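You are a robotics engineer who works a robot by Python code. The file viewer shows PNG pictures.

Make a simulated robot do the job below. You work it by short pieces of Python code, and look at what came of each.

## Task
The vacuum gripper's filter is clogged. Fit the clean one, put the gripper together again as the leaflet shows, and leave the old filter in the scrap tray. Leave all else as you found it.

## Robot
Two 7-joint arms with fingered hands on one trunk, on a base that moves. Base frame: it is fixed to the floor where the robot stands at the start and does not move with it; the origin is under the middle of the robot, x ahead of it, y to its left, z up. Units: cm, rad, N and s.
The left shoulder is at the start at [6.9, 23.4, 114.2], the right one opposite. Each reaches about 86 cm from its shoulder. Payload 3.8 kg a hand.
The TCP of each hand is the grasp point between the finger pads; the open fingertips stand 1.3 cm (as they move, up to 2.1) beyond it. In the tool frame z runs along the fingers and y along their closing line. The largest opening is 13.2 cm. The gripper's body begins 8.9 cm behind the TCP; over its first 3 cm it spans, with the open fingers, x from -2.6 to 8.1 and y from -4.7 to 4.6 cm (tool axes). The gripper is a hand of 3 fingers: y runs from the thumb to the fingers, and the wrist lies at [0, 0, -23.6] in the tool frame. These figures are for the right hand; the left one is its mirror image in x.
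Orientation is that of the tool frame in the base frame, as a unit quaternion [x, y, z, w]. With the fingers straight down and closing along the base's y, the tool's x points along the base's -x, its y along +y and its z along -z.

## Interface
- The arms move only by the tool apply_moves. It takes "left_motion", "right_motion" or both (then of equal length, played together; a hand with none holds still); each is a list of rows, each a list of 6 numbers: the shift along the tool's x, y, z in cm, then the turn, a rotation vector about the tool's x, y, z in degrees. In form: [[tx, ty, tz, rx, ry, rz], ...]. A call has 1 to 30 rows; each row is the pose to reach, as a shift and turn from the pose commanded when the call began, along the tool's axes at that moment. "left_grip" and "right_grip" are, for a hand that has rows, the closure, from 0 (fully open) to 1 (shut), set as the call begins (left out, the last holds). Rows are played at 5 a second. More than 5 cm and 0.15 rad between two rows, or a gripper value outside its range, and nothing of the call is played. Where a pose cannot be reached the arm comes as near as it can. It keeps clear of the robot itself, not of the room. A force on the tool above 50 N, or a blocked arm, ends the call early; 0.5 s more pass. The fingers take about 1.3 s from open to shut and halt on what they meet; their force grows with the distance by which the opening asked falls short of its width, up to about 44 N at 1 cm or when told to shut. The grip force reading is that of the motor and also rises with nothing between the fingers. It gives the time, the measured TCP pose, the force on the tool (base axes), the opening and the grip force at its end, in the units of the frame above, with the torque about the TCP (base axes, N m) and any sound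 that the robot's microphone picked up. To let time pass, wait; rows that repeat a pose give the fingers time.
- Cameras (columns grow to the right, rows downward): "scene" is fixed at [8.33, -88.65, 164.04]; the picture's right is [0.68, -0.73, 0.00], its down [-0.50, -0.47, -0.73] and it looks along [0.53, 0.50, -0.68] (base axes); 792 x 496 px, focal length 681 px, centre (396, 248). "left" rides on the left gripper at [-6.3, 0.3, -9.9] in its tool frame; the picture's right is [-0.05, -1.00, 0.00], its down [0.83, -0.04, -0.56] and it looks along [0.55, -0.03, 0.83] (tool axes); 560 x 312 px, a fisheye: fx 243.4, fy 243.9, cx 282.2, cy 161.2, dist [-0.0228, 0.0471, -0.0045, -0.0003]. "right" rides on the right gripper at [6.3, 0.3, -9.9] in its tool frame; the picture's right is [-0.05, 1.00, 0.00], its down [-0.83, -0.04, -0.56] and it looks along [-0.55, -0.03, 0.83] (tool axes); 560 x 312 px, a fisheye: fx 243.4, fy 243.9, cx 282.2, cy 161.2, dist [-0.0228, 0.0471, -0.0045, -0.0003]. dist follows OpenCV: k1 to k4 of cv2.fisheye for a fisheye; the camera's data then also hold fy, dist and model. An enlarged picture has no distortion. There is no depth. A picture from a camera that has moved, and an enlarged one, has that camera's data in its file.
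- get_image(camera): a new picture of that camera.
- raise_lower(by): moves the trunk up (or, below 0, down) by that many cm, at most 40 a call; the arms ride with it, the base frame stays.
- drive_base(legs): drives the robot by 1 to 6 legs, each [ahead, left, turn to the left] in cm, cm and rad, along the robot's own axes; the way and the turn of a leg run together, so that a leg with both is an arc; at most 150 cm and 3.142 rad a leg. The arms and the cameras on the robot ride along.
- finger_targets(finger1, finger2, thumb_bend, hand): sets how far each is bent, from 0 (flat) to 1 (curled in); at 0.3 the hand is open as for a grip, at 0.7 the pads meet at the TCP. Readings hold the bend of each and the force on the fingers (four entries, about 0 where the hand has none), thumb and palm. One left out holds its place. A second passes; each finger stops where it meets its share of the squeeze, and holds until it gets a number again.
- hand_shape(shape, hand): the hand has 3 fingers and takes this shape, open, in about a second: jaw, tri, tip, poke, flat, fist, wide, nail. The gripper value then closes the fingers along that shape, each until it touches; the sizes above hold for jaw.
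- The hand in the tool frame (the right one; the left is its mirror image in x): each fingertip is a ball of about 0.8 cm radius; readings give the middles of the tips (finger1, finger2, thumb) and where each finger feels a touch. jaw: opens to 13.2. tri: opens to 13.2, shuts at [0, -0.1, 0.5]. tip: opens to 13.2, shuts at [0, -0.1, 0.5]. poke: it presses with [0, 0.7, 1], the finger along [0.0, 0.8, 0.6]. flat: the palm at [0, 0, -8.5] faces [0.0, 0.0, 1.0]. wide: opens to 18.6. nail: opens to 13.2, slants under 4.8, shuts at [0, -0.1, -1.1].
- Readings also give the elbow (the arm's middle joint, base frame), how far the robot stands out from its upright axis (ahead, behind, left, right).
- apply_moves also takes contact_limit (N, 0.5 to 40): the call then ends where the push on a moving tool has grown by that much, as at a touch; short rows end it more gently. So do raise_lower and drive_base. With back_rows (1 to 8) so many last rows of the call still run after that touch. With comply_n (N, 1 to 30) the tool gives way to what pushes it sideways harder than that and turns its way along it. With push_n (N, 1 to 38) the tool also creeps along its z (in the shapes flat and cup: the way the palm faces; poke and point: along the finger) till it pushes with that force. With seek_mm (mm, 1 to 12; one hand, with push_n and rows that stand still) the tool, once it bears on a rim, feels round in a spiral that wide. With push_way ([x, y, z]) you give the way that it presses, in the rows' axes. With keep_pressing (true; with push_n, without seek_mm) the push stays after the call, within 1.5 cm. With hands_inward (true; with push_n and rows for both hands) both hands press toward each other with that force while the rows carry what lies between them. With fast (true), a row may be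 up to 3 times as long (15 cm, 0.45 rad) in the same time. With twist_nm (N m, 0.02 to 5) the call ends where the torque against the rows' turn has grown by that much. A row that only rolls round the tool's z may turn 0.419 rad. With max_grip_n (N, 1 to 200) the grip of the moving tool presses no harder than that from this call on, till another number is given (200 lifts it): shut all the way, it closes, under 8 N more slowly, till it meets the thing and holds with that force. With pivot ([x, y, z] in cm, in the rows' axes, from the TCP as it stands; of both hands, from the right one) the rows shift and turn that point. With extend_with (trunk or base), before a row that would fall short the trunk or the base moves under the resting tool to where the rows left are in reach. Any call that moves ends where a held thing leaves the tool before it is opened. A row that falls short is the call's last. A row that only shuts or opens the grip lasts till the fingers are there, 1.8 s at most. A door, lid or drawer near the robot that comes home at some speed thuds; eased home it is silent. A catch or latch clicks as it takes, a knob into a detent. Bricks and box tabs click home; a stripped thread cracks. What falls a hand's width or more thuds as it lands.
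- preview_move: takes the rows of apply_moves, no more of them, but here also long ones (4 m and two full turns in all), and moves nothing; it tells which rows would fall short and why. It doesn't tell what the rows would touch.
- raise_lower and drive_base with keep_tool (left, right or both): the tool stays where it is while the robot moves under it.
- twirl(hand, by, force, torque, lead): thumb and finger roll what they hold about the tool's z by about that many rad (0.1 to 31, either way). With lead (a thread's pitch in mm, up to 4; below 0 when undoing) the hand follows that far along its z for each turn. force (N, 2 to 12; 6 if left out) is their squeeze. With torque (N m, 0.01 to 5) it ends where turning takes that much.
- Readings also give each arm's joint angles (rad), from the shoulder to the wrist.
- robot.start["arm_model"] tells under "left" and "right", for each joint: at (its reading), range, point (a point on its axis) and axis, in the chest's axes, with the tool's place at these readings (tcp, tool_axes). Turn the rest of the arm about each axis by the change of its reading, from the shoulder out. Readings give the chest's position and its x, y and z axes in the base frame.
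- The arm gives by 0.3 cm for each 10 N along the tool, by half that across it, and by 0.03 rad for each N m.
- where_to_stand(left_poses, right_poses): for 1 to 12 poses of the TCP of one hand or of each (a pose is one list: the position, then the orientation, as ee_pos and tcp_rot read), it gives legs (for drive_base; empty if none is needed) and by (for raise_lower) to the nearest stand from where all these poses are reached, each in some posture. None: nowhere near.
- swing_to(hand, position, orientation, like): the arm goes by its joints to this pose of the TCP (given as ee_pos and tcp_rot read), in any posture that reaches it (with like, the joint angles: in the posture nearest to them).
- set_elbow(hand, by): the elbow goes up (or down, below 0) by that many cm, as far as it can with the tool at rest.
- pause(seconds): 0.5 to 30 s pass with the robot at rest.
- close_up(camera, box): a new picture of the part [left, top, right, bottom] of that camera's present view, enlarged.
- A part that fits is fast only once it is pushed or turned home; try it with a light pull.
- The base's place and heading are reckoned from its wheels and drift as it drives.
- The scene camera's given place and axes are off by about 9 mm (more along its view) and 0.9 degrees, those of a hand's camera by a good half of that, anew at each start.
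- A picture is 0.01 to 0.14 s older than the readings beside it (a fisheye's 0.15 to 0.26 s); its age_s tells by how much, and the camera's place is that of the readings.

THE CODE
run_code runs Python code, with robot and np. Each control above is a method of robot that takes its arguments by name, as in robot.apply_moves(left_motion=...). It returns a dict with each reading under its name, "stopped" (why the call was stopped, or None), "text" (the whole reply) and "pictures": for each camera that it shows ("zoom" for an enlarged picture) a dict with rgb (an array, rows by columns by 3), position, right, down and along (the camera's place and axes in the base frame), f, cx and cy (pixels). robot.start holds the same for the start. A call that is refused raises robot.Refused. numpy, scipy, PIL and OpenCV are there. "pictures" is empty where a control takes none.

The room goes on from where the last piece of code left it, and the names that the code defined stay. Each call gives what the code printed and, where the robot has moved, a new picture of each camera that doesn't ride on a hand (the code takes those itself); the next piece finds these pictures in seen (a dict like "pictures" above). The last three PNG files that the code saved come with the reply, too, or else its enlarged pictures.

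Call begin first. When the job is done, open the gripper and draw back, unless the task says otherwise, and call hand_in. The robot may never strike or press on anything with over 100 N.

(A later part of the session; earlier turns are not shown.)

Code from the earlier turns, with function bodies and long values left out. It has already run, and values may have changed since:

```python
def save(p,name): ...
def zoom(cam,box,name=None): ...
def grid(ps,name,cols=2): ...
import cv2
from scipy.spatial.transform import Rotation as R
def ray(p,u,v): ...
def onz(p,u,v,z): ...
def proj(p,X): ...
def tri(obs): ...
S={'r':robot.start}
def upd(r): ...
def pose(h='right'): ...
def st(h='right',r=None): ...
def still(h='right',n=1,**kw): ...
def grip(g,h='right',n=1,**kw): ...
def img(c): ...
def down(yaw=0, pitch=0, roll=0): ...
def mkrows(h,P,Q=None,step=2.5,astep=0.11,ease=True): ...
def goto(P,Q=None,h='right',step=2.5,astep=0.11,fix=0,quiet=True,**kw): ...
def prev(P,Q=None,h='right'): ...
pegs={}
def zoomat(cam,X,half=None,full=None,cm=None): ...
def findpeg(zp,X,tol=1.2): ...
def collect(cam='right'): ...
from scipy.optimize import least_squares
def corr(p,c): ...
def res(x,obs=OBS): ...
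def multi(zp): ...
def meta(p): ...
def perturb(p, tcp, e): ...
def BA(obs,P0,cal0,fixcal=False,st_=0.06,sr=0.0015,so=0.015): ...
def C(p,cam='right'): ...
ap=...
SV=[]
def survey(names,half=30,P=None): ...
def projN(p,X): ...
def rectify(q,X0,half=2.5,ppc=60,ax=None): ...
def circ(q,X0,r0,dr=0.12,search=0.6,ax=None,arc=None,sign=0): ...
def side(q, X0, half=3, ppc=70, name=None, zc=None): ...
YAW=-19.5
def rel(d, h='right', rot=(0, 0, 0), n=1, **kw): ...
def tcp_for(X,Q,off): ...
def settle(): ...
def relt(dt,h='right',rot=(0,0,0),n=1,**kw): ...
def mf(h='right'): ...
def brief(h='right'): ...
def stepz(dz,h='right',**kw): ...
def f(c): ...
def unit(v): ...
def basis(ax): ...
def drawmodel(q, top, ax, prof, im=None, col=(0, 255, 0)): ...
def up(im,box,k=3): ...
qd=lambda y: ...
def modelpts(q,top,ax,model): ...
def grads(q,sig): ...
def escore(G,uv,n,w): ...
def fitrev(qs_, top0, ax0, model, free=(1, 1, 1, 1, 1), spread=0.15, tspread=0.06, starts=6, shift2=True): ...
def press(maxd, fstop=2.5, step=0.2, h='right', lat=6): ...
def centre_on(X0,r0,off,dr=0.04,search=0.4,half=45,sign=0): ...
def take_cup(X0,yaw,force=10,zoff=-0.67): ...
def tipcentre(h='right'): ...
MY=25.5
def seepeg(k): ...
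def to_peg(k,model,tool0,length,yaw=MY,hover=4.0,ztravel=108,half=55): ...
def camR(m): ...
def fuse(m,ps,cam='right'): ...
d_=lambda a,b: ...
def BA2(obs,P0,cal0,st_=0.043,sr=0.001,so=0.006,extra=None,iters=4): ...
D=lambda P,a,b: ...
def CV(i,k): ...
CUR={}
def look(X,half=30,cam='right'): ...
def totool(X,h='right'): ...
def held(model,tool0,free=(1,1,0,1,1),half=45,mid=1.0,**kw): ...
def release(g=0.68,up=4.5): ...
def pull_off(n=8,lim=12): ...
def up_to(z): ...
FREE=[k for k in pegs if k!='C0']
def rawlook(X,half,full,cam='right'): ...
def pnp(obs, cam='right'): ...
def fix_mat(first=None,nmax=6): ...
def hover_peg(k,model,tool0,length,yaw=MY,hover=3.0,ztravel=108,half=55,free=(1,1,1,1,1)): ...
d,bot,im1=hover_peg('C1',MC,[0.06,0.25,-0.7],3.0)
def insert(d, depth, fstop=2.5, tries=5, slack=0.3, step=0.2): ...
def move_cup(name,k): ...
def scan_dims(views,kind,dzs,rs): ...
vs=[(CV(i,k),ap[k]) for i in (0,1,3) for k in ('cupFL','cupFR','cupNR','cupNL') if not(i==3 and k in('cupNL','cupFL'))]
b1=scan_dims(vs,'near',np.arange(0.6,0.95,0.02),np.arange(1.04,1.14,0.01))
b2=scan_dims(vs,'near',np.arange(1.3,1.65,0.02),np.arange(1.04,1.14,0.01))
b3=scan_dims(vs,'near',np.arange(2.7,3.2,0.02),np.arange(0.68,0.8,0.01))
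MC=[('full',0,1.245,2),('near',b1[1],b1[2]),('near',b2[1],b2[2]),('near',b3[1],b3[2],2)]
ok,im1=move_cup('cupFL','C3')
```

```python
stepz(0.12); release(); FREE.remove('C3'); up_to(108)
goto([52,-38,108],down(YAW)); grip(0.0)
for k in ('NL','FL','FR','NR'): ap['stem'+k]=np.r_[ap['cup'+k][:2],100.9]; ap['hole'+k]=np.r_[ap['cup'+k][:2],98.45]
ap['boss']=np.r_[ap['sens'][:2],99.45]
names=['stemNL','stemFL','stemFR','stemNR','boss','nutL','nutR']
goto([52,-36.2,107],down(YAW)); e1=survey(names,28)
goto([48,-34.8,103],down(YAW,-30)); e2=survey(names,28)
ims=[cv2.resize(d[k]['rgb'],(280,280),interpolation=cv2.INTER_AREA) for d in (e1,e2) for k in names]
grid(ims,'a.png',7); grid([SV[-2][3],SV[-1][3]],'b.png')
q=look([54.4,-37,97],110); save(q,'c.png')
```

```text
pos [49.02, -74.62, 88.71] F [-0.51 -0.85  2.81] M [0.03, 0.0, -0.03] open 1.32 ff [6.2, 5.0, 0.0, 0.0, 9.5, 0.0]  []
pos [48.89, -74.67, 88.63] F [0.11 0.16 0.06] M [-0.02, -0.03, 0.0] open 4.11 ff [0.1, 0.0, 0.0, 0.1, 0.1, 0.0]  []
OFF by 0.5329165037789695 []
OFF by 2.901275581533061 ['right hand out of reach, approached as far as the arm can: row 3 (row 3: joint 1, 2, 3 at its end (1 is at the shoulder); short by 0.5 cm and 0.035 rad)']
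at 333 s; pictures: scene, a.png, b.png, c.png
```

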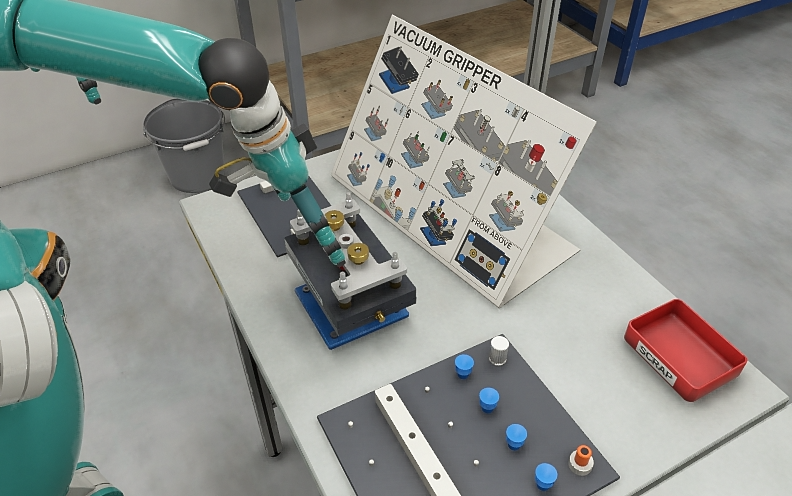

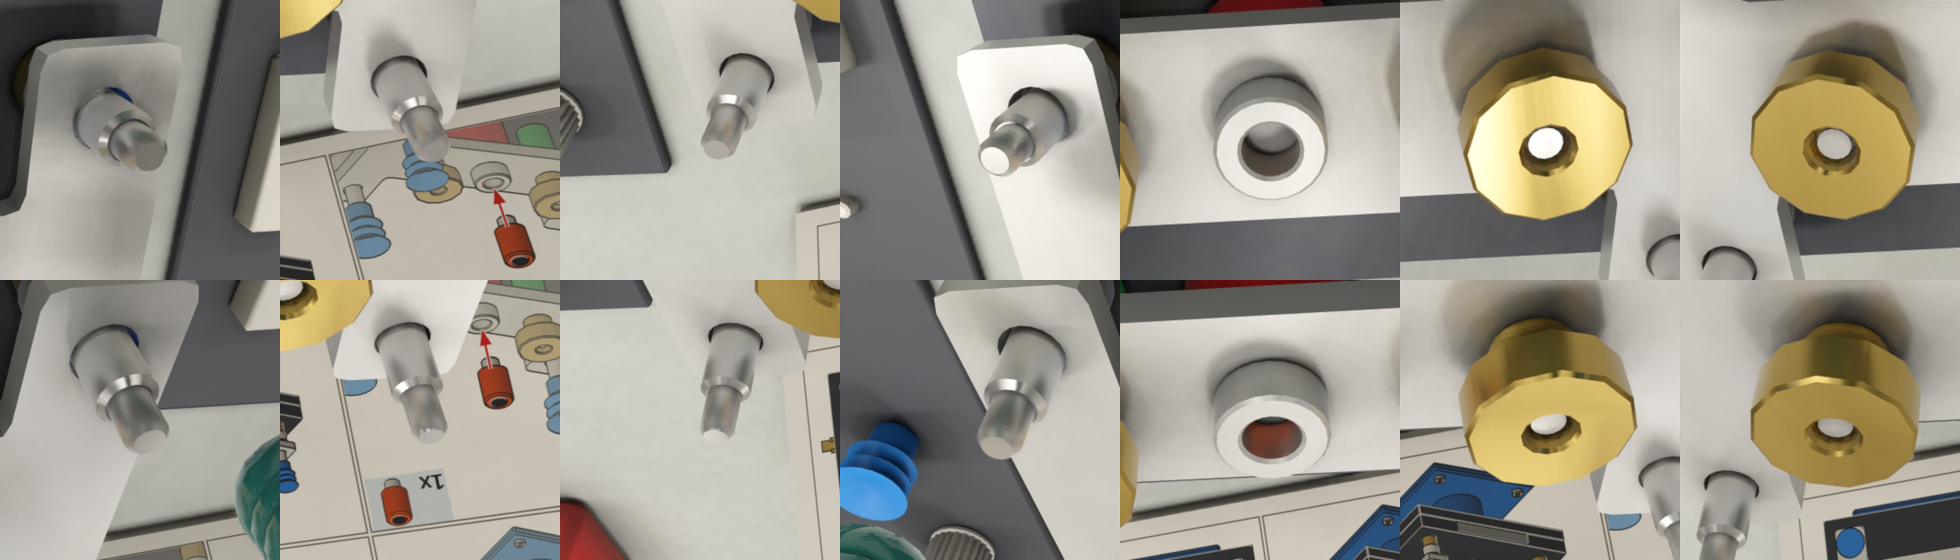

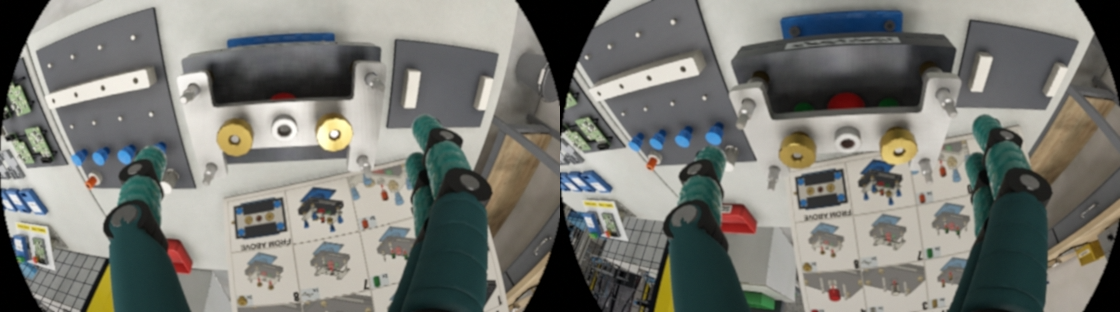

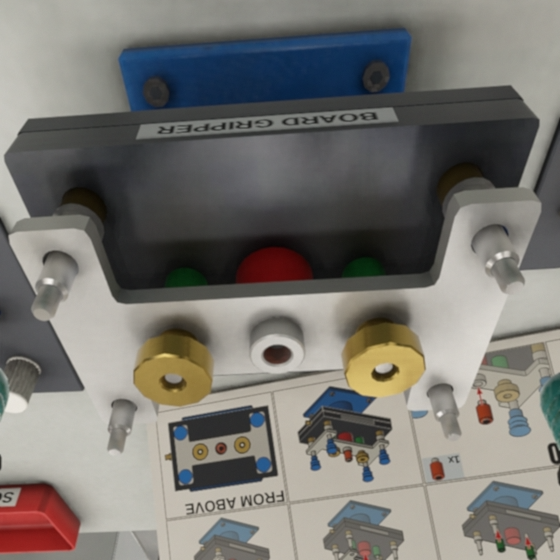

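```python
print(S['r']['right_joint angles'],S['r']['right_elbow'])
goto([52,-37,108],down(YAW)); st(); print(S['r']['right_joint angles'],S['r']['right_elbow'])
def CF(i,k): 
    d,ps,t,full=SV[i]; return C(fuse(d[k],ps))
cl={'stemNL':((150,155),(149,161)),'stemFL':((152,151),(151,156)),'stemFR':((156,150),(155,156)),'stemNR':((155,160),(155,167)),'boss':((150,151),(152,159)),'nutL':((145,143),(148,146)),'nutR':((153,143),(154,148))}
for k,(a,b) in cl.items():
    X,e=tri([(CF(4,k),2*a[0],2*a[1]),(CF(5,k),2*b[0],2*b[1])]); print(k,X,e,X-ap[k])
grid([side(CF(5,k),ap[k],2.4,90,zc=99.6) for k in ('stemFL','stemFR','stemNL','boss','nutL','nutR')],'a.png',3)
q=C(fuse(SV[4][3],SV[4][1])); 
ex=np.array([np.cos(np.radians(YAW)),np.sin(np.radians(YAW)),0]); ey=np.array([-ex[1],ex[0],0]); CEN=np.mean([ap['cup'+k] for k in ('NL','FL','FR','NR')],0); CEN[2]=0; print(CEN)
def A(u,v,z): return CEN+u*ex+v*ey+np.array([0,0,z])
def toA(X): d=np.array(X)-CEN; return np.array([d@ex,d@ey,d[2]])
for k in ap: print(k,toA(ap[k]))
def topview(q,X0,half,ppc,tick=1):
    im,_,_=rectify(q,X0,half,ppc,(-ey,-ex)); im=im.copy(); c0=(im.shape[0]-1)/2
    for i in np.arange(-int(half),int(half)+1,tick):
        for j in np.arange(-int(half),int(half)+1,tick): cv2.circle(im,(int(round(c0+i*ppc)),int(round(c0+j*ppc))),2 if (i==0 or j==0) else 1,(255,0,0),-1)
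    return im
q=look(A(0,0,98.45),125); grid([topview(q,A(0,0,98.47),10,45)],'b.png',1)
```

```text
[2.923, -0.408, 2.557, 2.166, 1.316, 1.114, 0.96] [23.43, -12.07, 133.39]
t=334.1 right pos [51.98, -37.05, 107.86] yaw -19.5 zax [-0.002 -0.002 -1.   ] F [-0.5, 0.1, 0.5] M [-0.02, -0.02, 0.0] open 13.17 gf 0.0 ff [0.0, 0.1, 0.0, 0.0, 0.1, 0.1] tips [[1.2, 7.39, 0.54], [-1.23, 7.43, 0.43], [0.02, -7.5, 0.39]]  
[2.709, -0.248, 2.335, 1.824, 1.091, 1.464, 1.075] [30.05, -16.48, 133.17]
stemNL [ 53.067 -29.133 101.122] [0.037, 0.037] [-0.096 -0.044  0.222]
stemFL [ 60.186 -31.696 101.142] [0.016, 0.016] [-0.139 -0.07   0.242]
stemFR [ 55.603 -44.856 101.057] [0.031, 0.031] [-0.043 -0.037  0.157]
stemNR [ 48.447 -42.28  101.075] [0.038, 0.038] [-0.038  0.004  0.175]
boss [ 54.313 -36.972  99.646] [0.025, 0.025] [-0.091 -0.022  0.196]
nutL [ 55.469 -33.409 100.693] [0.033, 0.033] [-0.211 -0.04   0.024]
nutR [ 52.954 -40.493 100.648] [0.032, 0.032] [-0.178  0.046 -0.   ]
[ 54.405 -36.954   0.   ]
cupNL [ -3.796   7.    102.909]
cupFL [  3.802   6.999 102.899]
cupFR [  3.795  -7.    102.884]
cupNR [ -3.801  -7.    102.884]
sens [ -0.001   0.004 101.688]
nutL [  0.005   3.805 100.669]
nutR [ -0.003  -3.804 100.648]
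stemNL [ -3.796   7.    100.9  ]
holeNL [-3.796  7.    98.45 ]
stemFL [  3.802   6.999 100.9  ]
holeFL [ 3.802  6.999 98.45 ]
stemFR [  3.795  -7.    100.9  ]
holeFR [ 3.795 -7.    98.45 ]
stemNR [ -3.801  -7.    100.9  ]
holeNR [-3.801 -7.    98.45 ]
boss [-0.001  0.004 99.45 ]
at 334 s; pictures: scene, a.png, b.png
```

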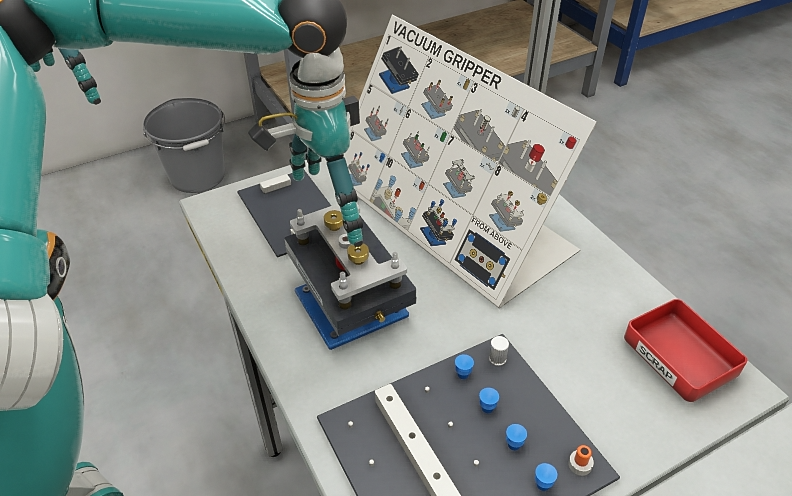

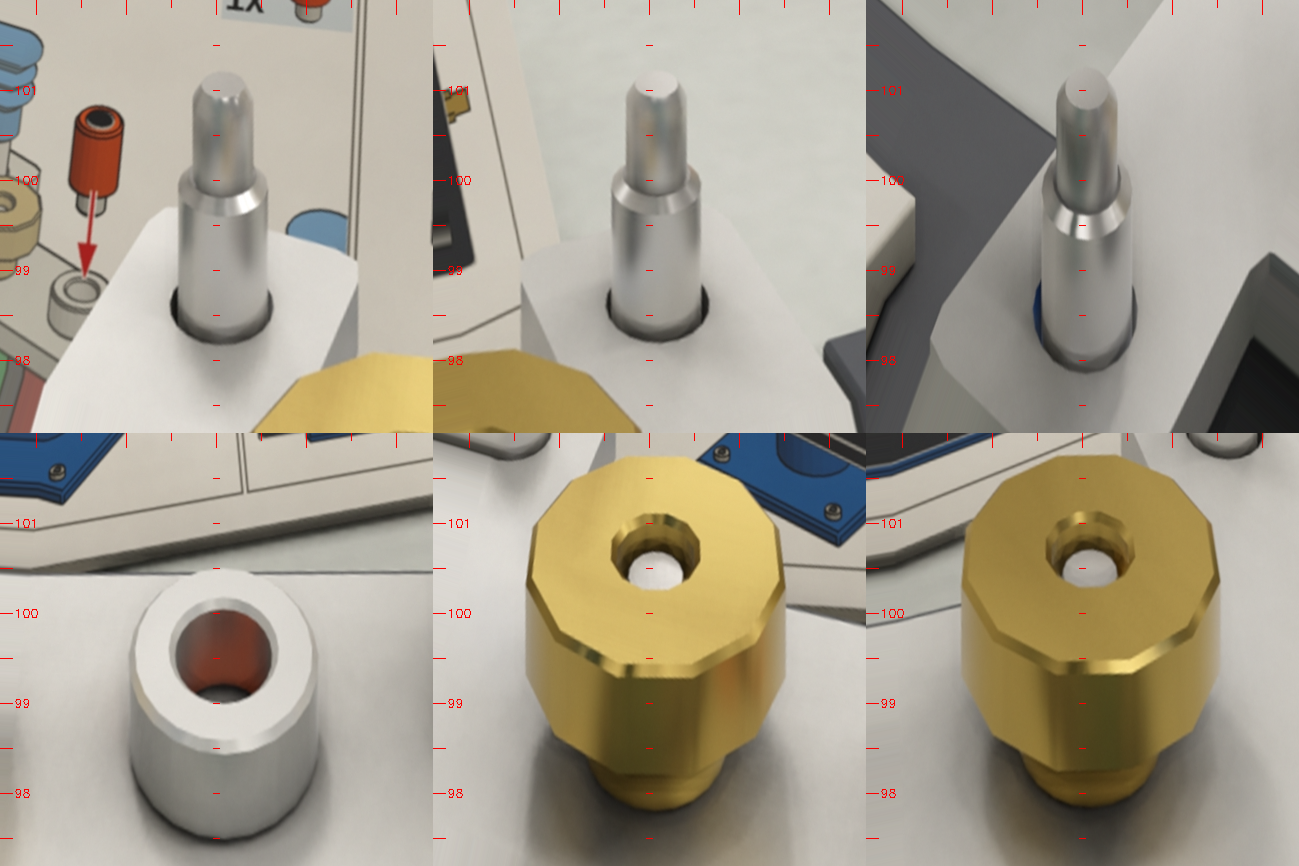

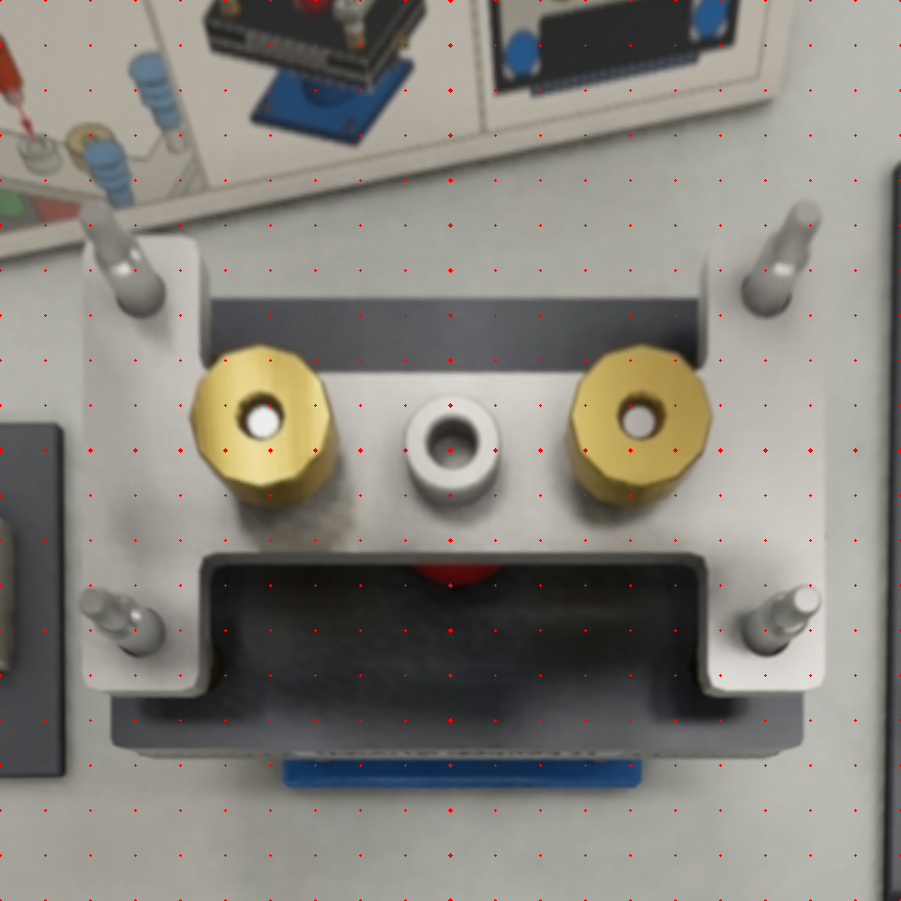

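```python
goto([50,-37,112],down(48)); grip(0.8); still(n=4); settle(); st()
p,q_=pose()
qs=look(p+[0,0,2],50,'scene'); qh=look(p+[0,0,2],130)
def toolview(q,x,half=7,ppc=45):
    p,q_=CUR['right']; X0=p+q_.apply([x,0,-2]); im,_,_=rectify(q,X0,half,ppc,(q_.apply([0,1,0]),q_.apply([0,0,1]))); im=im.copy(); c0=(im.shape[0]-1)/2
    for i in range(-7,8):
        for j in range(-7,8): cv2.circle(im,(int(round(c0+i*ppc)),int(round(c0+j*ppc))),2 if (i==0 or j==2) else 1,(255,0,0),-1)
    return im
grid([toolview(qh,0),toolview(qh,1.2),toolview(qs,0),toolview(qs,1.2)],'a.png')
```

```text
t=340.7 right pos [50.0, -36.96, 112.11] yaw 48.1 zax [-0.001  0.002 -1.   ] F [-1.2, -0.3, 0.2] M [0.01, -0.04, 0.02] open 2.65 gf 0.1 ff [0.0, 0.0, 0.0, 0.0, 0.1, 0.0] tips [[1.22, 2.03, 0.5], [-1.18, 2.14, 0.55], [-0.04, -2.21, 0.45]]
at 341 s; pictures: scene, a.png
```

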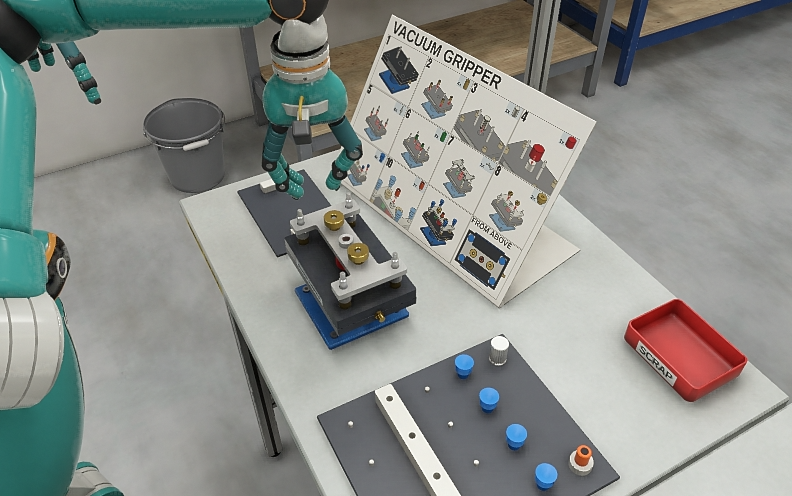

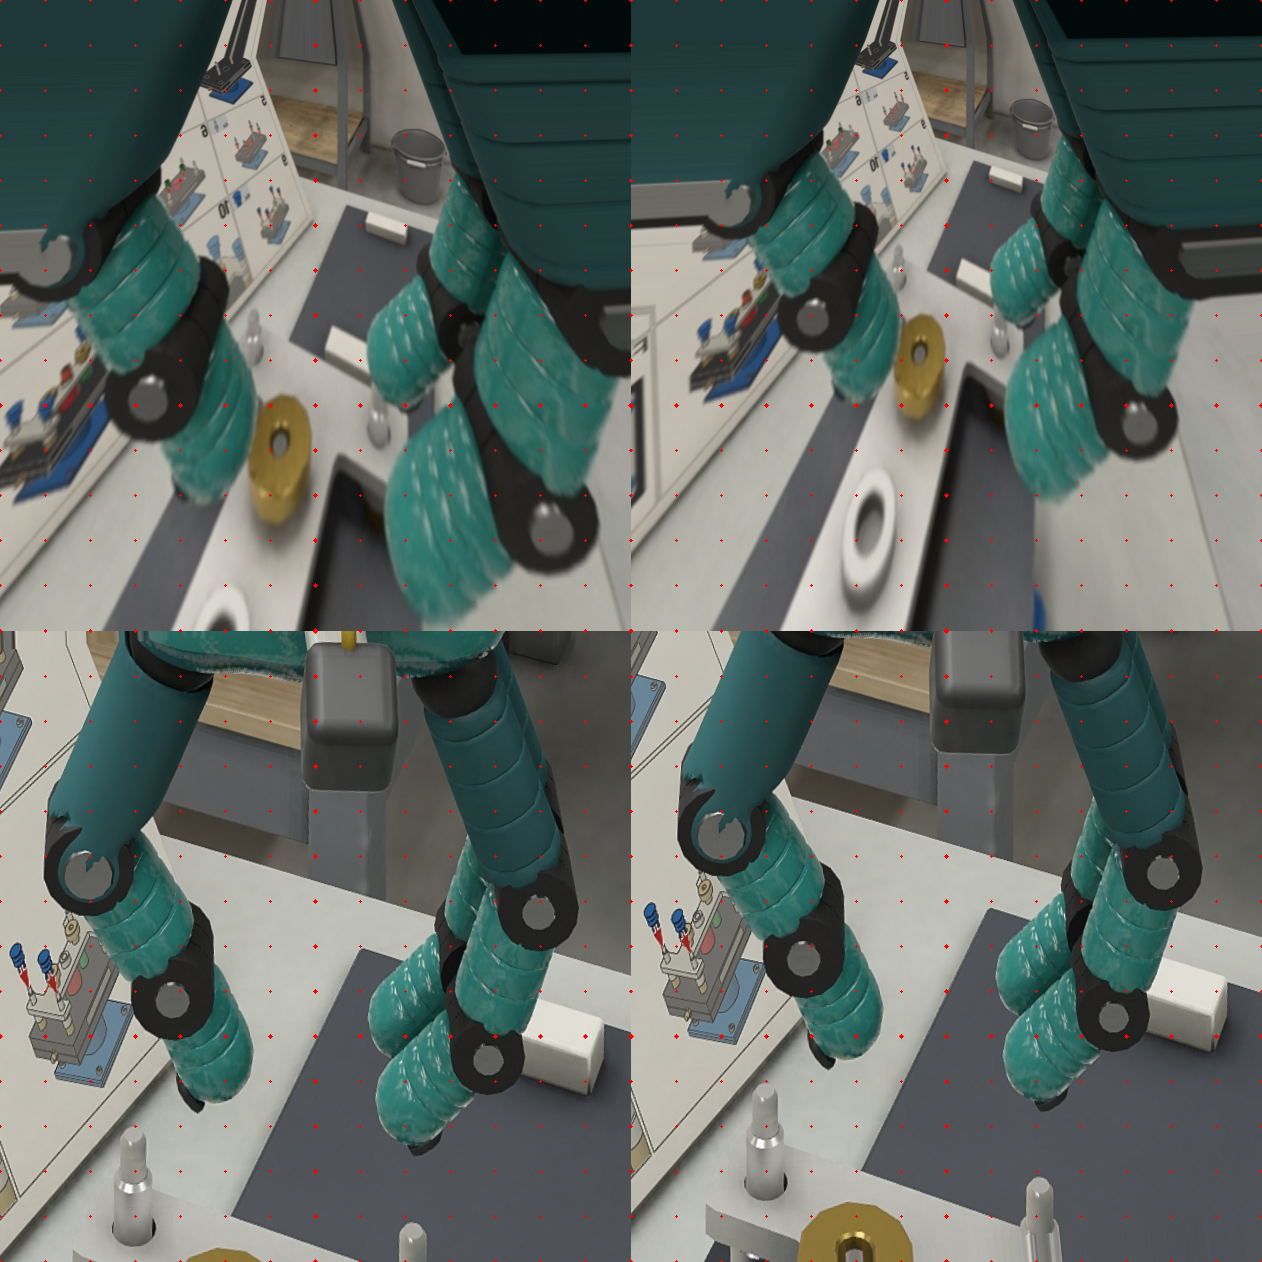

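```python
NZ={'nutR':100.66,'nutL':100.66}
for k,v in (('nutR',-3.8),('nutL',3.8)): ap[k]=A(0,v,100.66)
ap['boss']=A(0,0,99.55)
Q=down(38); off=np.array([0,0.12,0.0])
grip(0.7)
goto(tcp_for(ap['nutR'],Q,off+[0,0,4]),Q)
d,im,sc_=centre_on(ap['nutR'],1.36,off,dr=0.03)
r=relt(d-[0,0,0.8],n=4,contact_limit=4)
d,im2,sc_=centre_on(ap['nutR'],1.36,off,dr=0.03)
r=relt(d,n=2,contact_limit=4)
q0=look(ap['nutR'],60)
grip(1.0,max_grip_n=15); still(n=5); brief(); print(tipcentre(),S['r'].get('right_touch'))
def turn(deg,dz=0,piv=(0,0.12),per=8,**kw):
    # deg>0: anticlockwise from above (undoing); dz>0: up
    n=int(np.ceil(abs(deg)/per)); rows=[[0,0,-dz*k/n,0,0,-deg*k/n] for k in range(1,n+1)]+[[0,0,-dz,0,0,-deg]]*2
    r=upd(robot.apply_moves(right_motion=rows,pivot=[float(piv[0]),float(piv[1]),0],**kw)); return r
def yawnow():
    M=pose()[1].as_matrix(); return np.degrees(np.arctan2(-M[0,1],M[1,1]))
for i in range(3):
    r=turn(5,per=2.5,twist_nm=0.6); print('%.1f'%yawnow(),end=' '); brief()
q1=look(ap['nutR'],60)
grid([q0,q1,im,im2],'a.png')
```

```text
seen [ 53.076 -40.452 100.66 ] r 1.365 score 3.31 to go [-0.013  0.054  4.008]
seen [ 53.057 -40.522 100.66 ] r 1.365 score 2.85 to go [-0.08  -0.092  0.908]
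pos [53.19, -40.5, 100.51] F [ 0.5   0.04 -0.15] M [-0.02, 0.05, -0.01] open 2.0 ff [5.7, 3.9, 0.0, 0.0, 9.9, 0.0]  []
(array([0.262, 0.161]), np.float64(1.2239651612865792)) [[0.92, 1.38, 0.51], [-0.85, 1.14, 0.55], [0.08, -1.23, 0.42]]
43.0 pos [53.2, -40.5, 100.51] F [ 0.18 -0.08 -0.55] M [0.0, 0.01, -0.04] open 1.94 ff [7.5, 7.3, 0.1, 0.0, 12.9, 0.0]  []
47.8 pos [53.2, -40.51, 100.49] F [ 0.38 -0.28  0.17] M [0.03, 0.03, -0.11] open 1.9 ff [7.8, 9.6, 0.0, 0.0, 13.3, 0.0]  []
52.8 pos [53.21, -40.5, 100.52] F [ 0.25  0.32 -0.01] M [0.01, 0.04, -0.13] open 1.89 ff [7.8, 9.8, 0.0, 0.1, 12.8, 0.1]  []
at 352 s; pictures: scene, a.png
```

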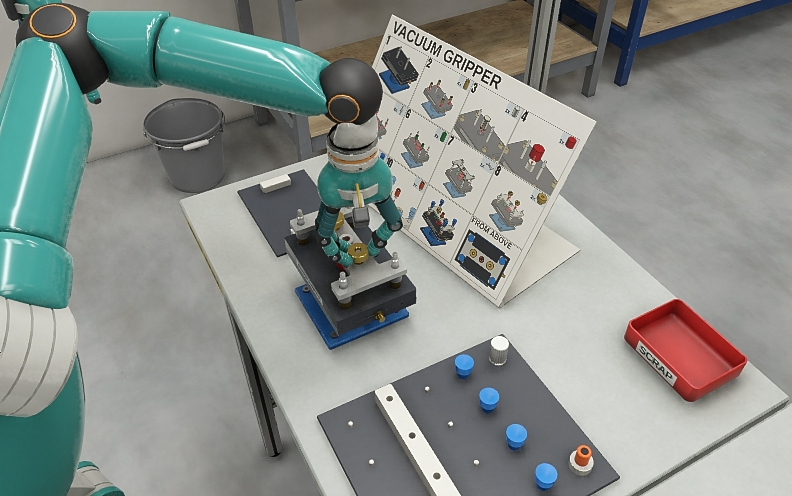

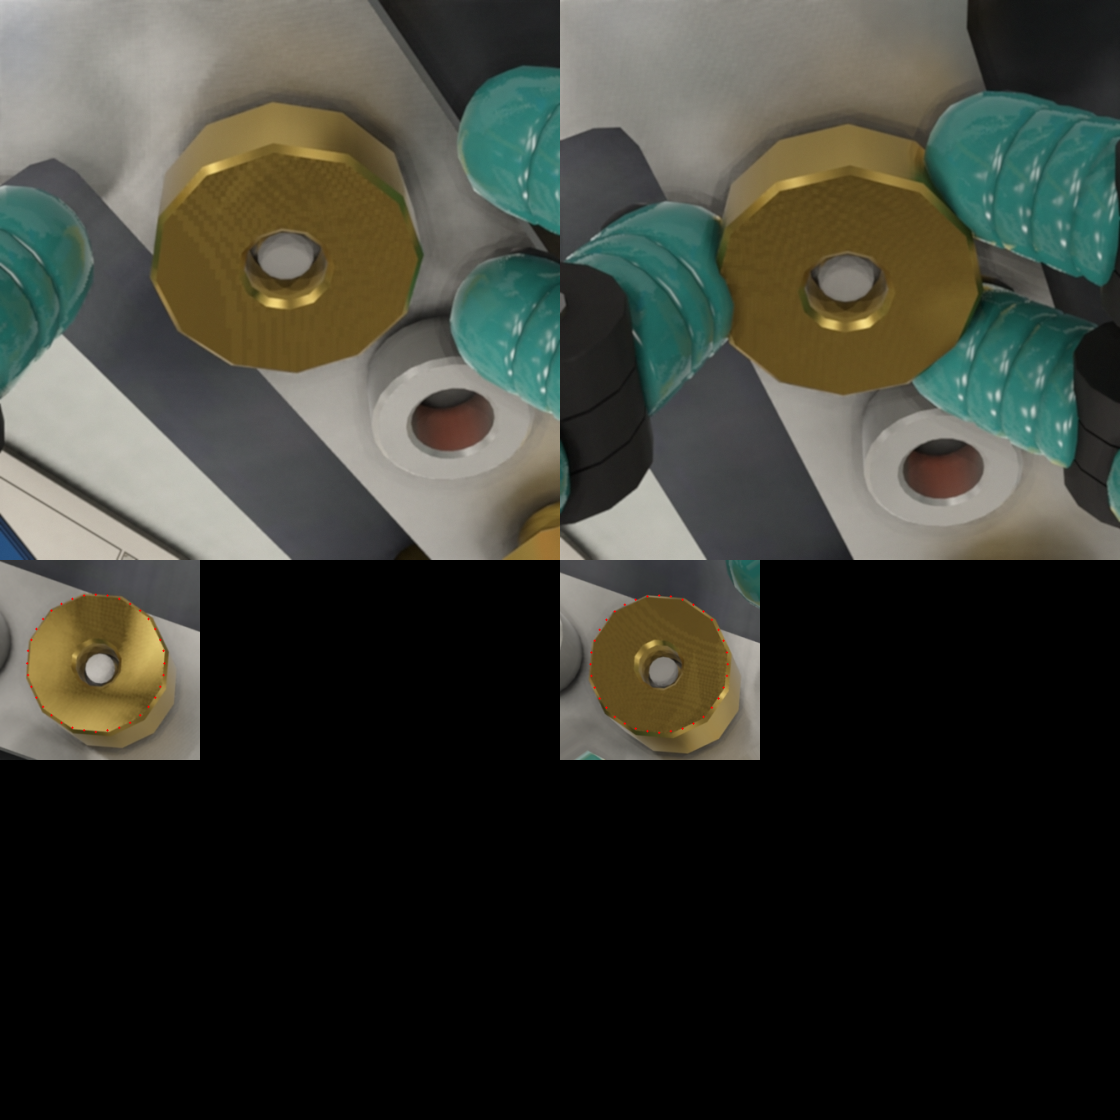

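```python
for i in range(5):
    r=turn(15,per=5,piv=(0.1,0.12),twist_nm=0.6); print('%.1f'%yawnow(),end=' '); brief()
    if r['stopped']: break
print(tipcentre(),S['r']['right_joint angles'])
q1=look(ap['nutR'],60); grid([q1,look(ap['nutR'],42,'scene')],'a.png')
```

```text
68.1 pos [53.21, -40.46, 100.53] F [ 0.86  1.45 -1.26] M [0.0, 0.01, -0.02] open 1.87 ff [7.6, 9.7, 0.0, 0.0, 13.1, 0.0]  []
83.0 pos [53.26, -40.49, 100.59] F [ 1.27  1.47 -0.3 ] M [0.01, 0.01, -0.03] open 1.85 ff [8.0, 9.2, 0.1, 0.0, 13.3, 0.0]  []
98.0 pos [53.23, -40.46, 100.59] F [1.07 2.8  0.28] M [0.02, -0.03, -0.05] open 1.85 ff [7.5, 9.4, 0.0, 0.0, 14.0, 0.1]  []
113.1 pos [53.11, -40.34, 100.54] F [ 1.16  1.32 -0.31] M [0.0, -0.02, -0.03] open 1.85 ff [8.4, 8.9, 0.1, 0.1, 13.6, 0.0]  []
127.8 pos [53.08, -40.31, 100.55] F [-1.01  0.87 -0.27] M [-0.03, -0.02, -0.05] open 1.85 ff [8.5, 9.5, 0.1, 0.1, 13.1, 0.0]  []
(array([0.146, 0.121]), np.float64(1.1698148084870852)) [2.581, -0.215, 2.328, 1.871, 1.203, 1.354, -1.62]
at 358 s; pictures: scene, a.png
```

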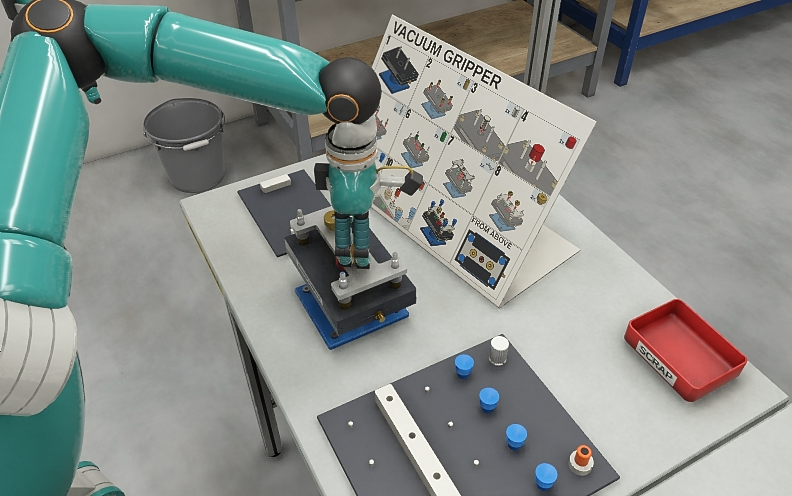

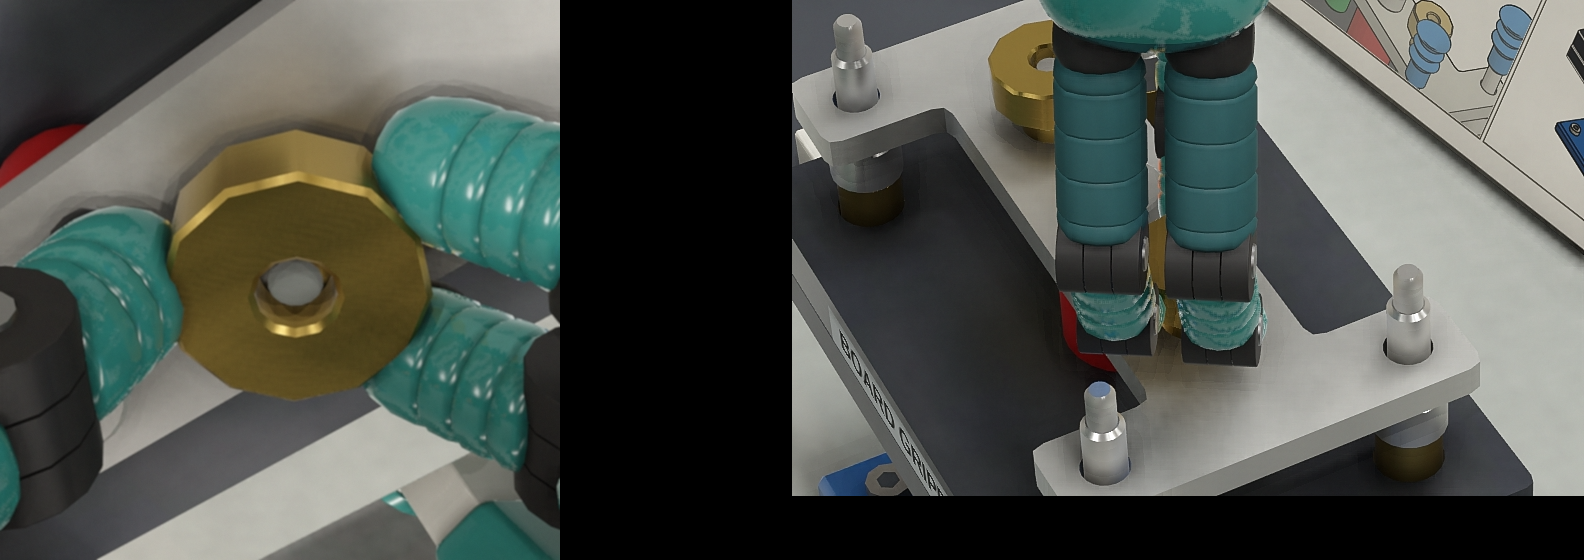

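```python
TURNED={'nutR':82.,'nutL':0.}
def nut_z(k,z0):
    X0=np.r_[ap[k][:2],z0]; q=look(X0,42,'scene'); X,r_,sc_,im=circ(q,X0,1.36,0.02,0.45)
    o=q['position']; d=X-o; t=((ap[k][:2]-o[:2])@d[:2])/(d[:2]@d[:2]); Y=o+t*d
    return Y[2],np.linalg.norm(Y[:2]-ap[k][:2]),sc_,im
def regrip(k,yaw,ztop,force=12,zoff=0.05,g=0.72,check=True):
    # open, lift, swing back, come down, close
    grip(g); relt([0,0,-1.9],n=2)
    Q=down(yaw); X0=np.r_[ap[k][:2],ztop]; off=np.array([0,0.13,zoff])
    goto(tcp_for(X0+DRIFT,Q,off+[0,0,1.9]),Q,astep=0.14)
    if check:
        settle(); q=look(X0,45); X,r_,sc_,im=circ(q,X0,1.36,0.02,0.4); d=totool(X)-off
        if sc_<2.3: print('weak',sc_); d=totool(X0+DRIFT)-off
    else: d=pose()[1].inv().apply(X0+DRIFT-pose()[0])-off
    r=relt(d,n=3,contact_limit=4); assert not r['stopped']
    grip(1.0,max_grip_n=force); still(n=3)
    return tipcentre()[0]
DRIFT=np.array([-0.08,0,0])
for i in range(3):
    c_=regrip('nutR',38,100.68+0.03*i); piv=np.clip(0.5*(c_+[0,0.13]),-0.15,0.25)
    r=turn(92,dz=0.03,per=10,piv=piv,twist_nm=0.4); TURNED['nutR']+=92; print(c_,'%.1f'%yawnow(),end=' '); brief()
grip(0.72); relt([0,0,-4],n=3); goto([pose()[0][0]+1,pose()[0][1],111],down(48)); settle()
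a=nut_z('nutR',100.8); b=nut_z('nutL',100.66); print(TURNED,a[:3],b[:3])
grid([look(A(0,0,100),42,'scene'),a[3],b[3]],'a.png')
```

```text
[0.136 0.174] 130.6 pos [53.21, -40.36, 100.96] F [-1.34  2.62  2.45] M [-0.06, 0.03, -0.03] open 1.79 ff [7.0, 9.5, 0.0, 0.0, 12.1, 0.0]  []
[0.099 0.259] 129.8 pos [53.32, -40.3, 100.69] F [0.49 2.82 0.18] M [-0.03, 0.01, -0.04] open 1.79 ff [6.0, 6.8, 0.1, 0.1, 11.9, 0.1]  []
[-0.013  0.194] 130.1 pos [53.21, -40.47, 100.92] F [-1.02  1.13  0.06] M [-0.01, 0.0, -0.06] open 1.78 ff [4.5, 5.2, 0.0, 0.1, 7.5, 0.0]  []
{'nutR': 358.0, 'nutL': 0.0} (np.float64(100.81183622477586), np.float64(0.014788006155776051), np.float64(2.99263577809789)) (np.float64(100.69588368227184), np.float64(0.007963367214745129), np.float64(2.8365809937645605))
at 398 s; pictures: scene, a.png
```

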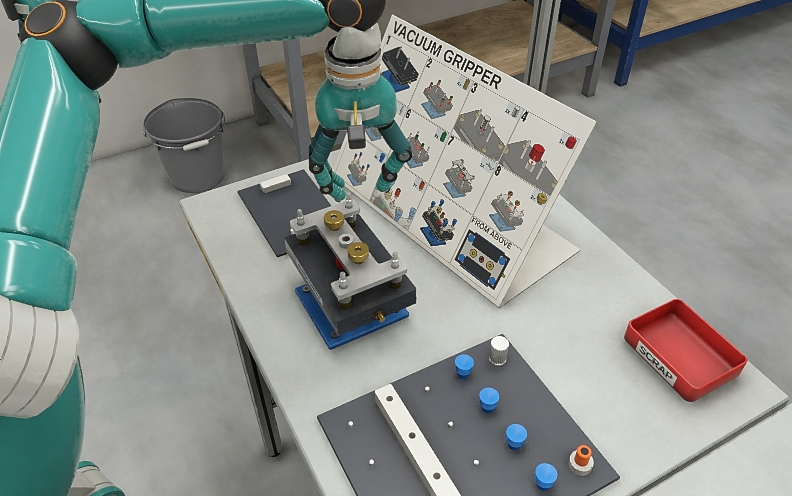

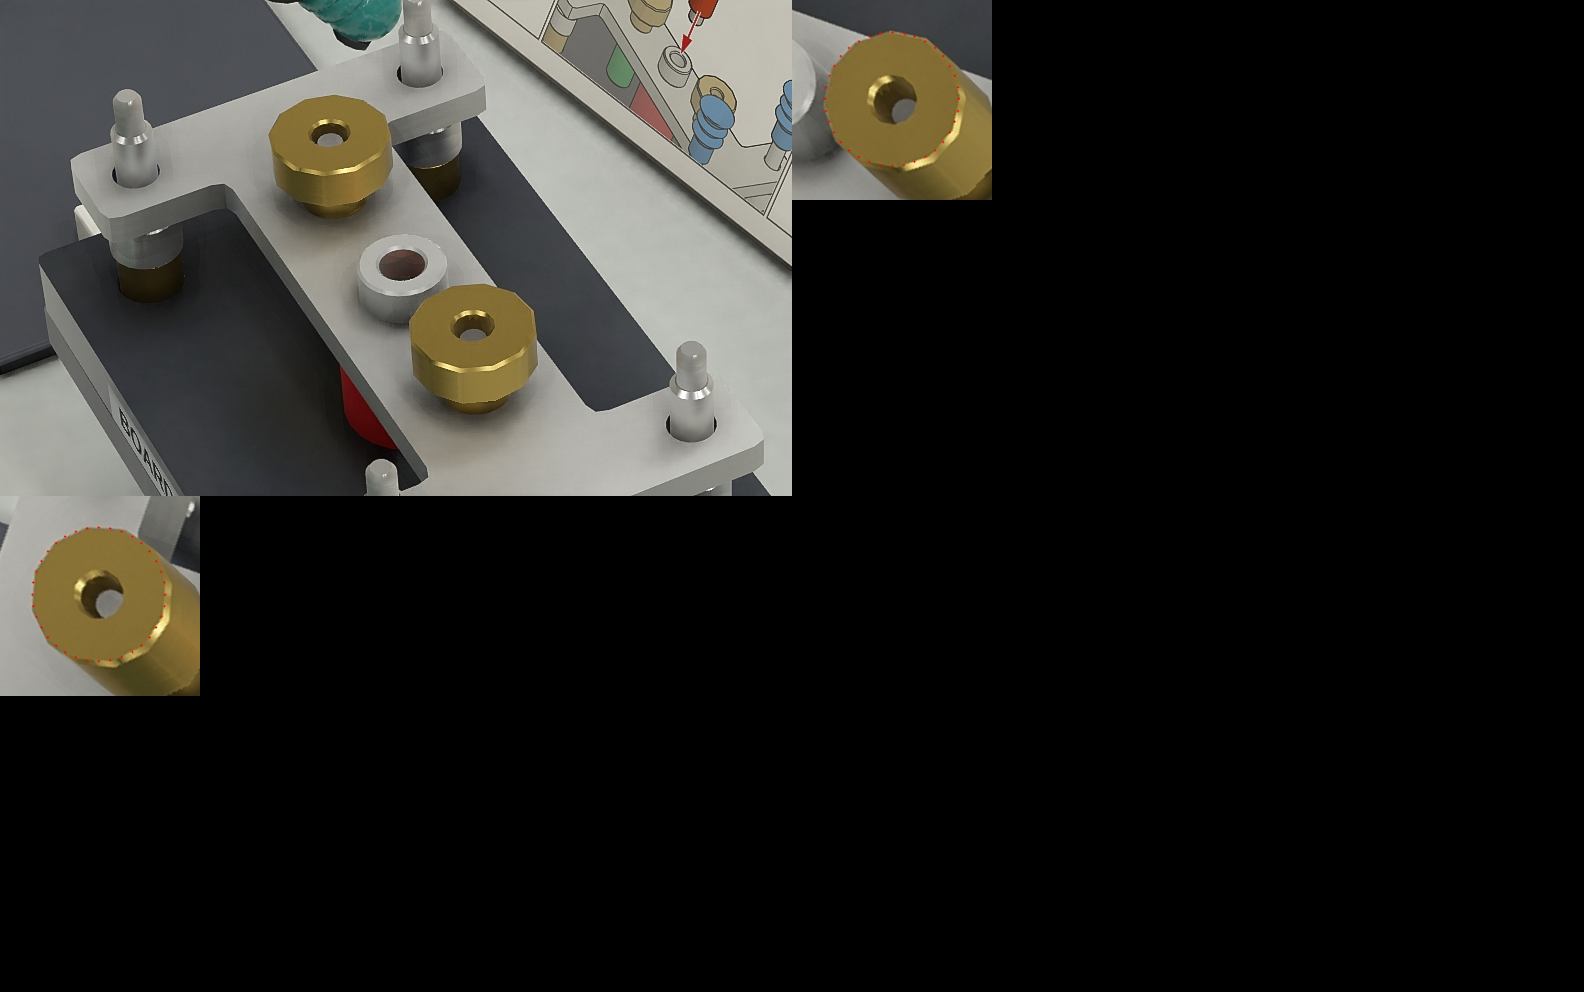

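```python
PITCH=0.11
def ztop(k): return 100.66+PITCH*TURNED[k]/360
def pulltest():
    z0=pose()[0][2]
    r=upd(robot.apply_moves(right_motion=[[0,0,-0.15,0,0,0],[0,0,-0.3,0,0,0]]+[[0,0,-0.35,0,0,0]]*3,contact_limit=6))
    F=mf()[2]; free=(not r['stopped']) and F>-1.5
    return free,F
def undo(k,y0,deg,n,force=12):
    for i in range(n):
        c_=regrip(k,y0,ztop(k),force=force); piv=np.clip(0.3*c_+0.7*np.array([0.03,0.23]),-0.15,0.3)
        r=turn(deg,dz=PITCH*deg/360,per=12,piv=piv,twist_nm=0.4); TURNED[k]+=deg; print(TURNED[k],c_,'%.1f'%yawnow(),end=' '); brief()
        if r['stopped']: return None
        free,F=pulltest(); print('   pull',free,F)
        if free: return True
    return False
goto(tcp_for(ap['nutR'],down(48),[0,0,2.5]),down(48))
print(undo('nutR',38,92,8))
grid([look(ap['nutR'],60),look(ap['nutR'],42,'scene')],'a.png')
```

```text
450.0 [0.068 0.191] 130.2 pos [53.16, -40.36, 100.62] F [ 0.98 -0.53  0.16] M [0.0, 0.0, -0.03] open 2.0 ff [5.0, 6.9, 0.0, 0.1, 10.4, 0.1]  []
   pull False 0.4
542.0 [-0.051  0.084] 130.2 pos [53.2, -40.3, 100.9] F [ 0.4  -3.58  0.27] M [-0.01, 0.02, -0.04] open 1.86 ff [6.7, 7.3, 0.0, 0.1, 10.5, 0.1]  []
   pull False -4.14
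634.0 [0.046 0.059] 130.0 pos [53.05, -40.36, 100.94] F [-1.08  0.01  0.42] M [0.0, 0.01, -0.04] open 1.95 ff [5.1, 5.7, 0.0, 0.0, 7.9, 0.1]  []
   pull False -1.3
726.0 [0.092 0.189] 130.1 pos [53.17, -40.29, 100.92] F [ 2.13 -2.42  0.92] M [0.03, -0.03, 0.04] open 1.93 ff [6.6, 5.8, 0.0, 0.0, 10.6, 0.1]  []
   pull False -2.68
818.0 [0.048 0.337] 130.2 pos [53.2, -40.26, 101.05] F [ 0.94 -0.47  0.6 ] M [0.01, 0.01, -0.02] open 1.8 ff [6.5, 6.8, 0.1, 0.0, 11.7, 0.0]  []
   pull False -2.1
910.0 [0.116 0.085] 130.2 pos [53.15, -40.43, 101.1] F [ 0.22 -0.97  0.02] M [-0.01, 0.03, -0.05] open 1.87 ff [6.2, 7.2, 0.0, 0.1, 11.4, 0.0]  []
   pull False -1.0
1002.0 [0.182 0.165] 130.1 pos [53.09, -40.32, 100.93] F [0.24 0.09 0.  ] M [-0.02, 0.02, -0.01] open 1.89 ff [3.5, 5.2, 0.0, 0.1, 7.0, 0.0]  []
   pull False -1.5
1094.0 [0.037 0.026] 130.0 pos [53.21, -40.43, 101.05] F [-0.81 -1.53  0.13] M [-0.01, 0.04, -0.02] open 1.91 ff [5.8, 8.0, 0.1, 0.1, 9.7, 0.0]  []
   pull False -4.74
False
at 495 s; pictures: scene, a.png
```

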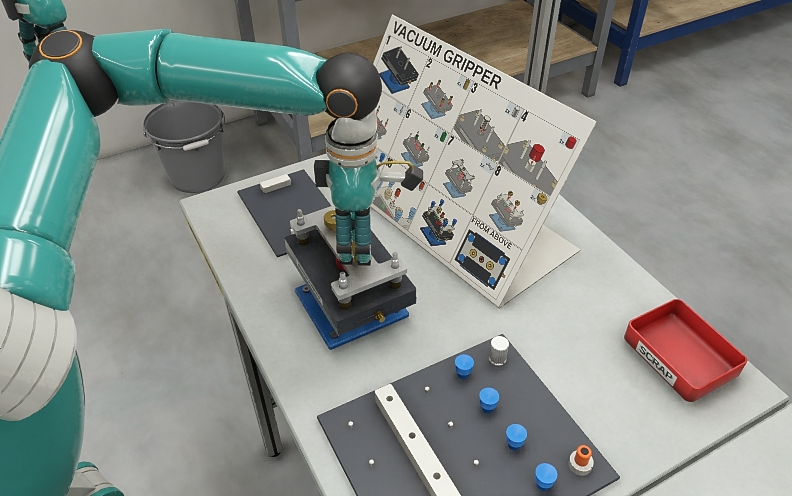

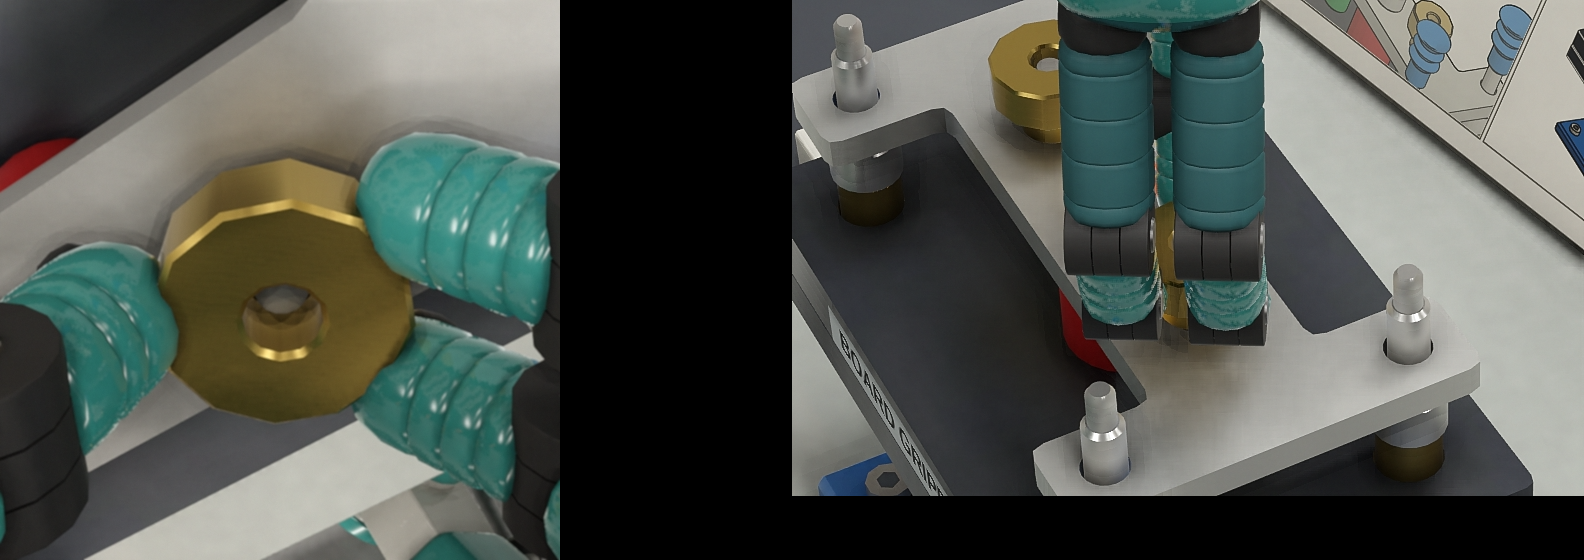

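```python
grip(0.72); relt([0,0,-4],n=3); goto([pose()[0][0]+1,pose()[0][1],111],down(48)); settle()
a=nut_z('nutR',ztop('nutR')); b=nut_z('nutL',100.66); print(TURNED,a[:3],b[:3],(a[0]-b[0])/TURNED['nutR']*360)
print([l for l in S['r']['text'].split('\n') if 'allow' in l],S['r']['right_joint angles'])
grid([look(A(0,0,100),42,'scene'),a[3],b[3]],'a.png')
```

```text
{'nutR': 1094.0, 'nutL': 0.0} (np.float64(101.05945317937217), np.float64(0.006538091914116079), np.float64(3.002756882681792)) (np.float64(100.69594828007706), np.float64(0.008042648972575794), np.float64(2.865265437794476)) 0.11961769995085836
[] [2.478, -0.234, 1.965, 1.695, 1.204, 1.717, -0.208]
at 502 s; pictures: scene, a.png
```

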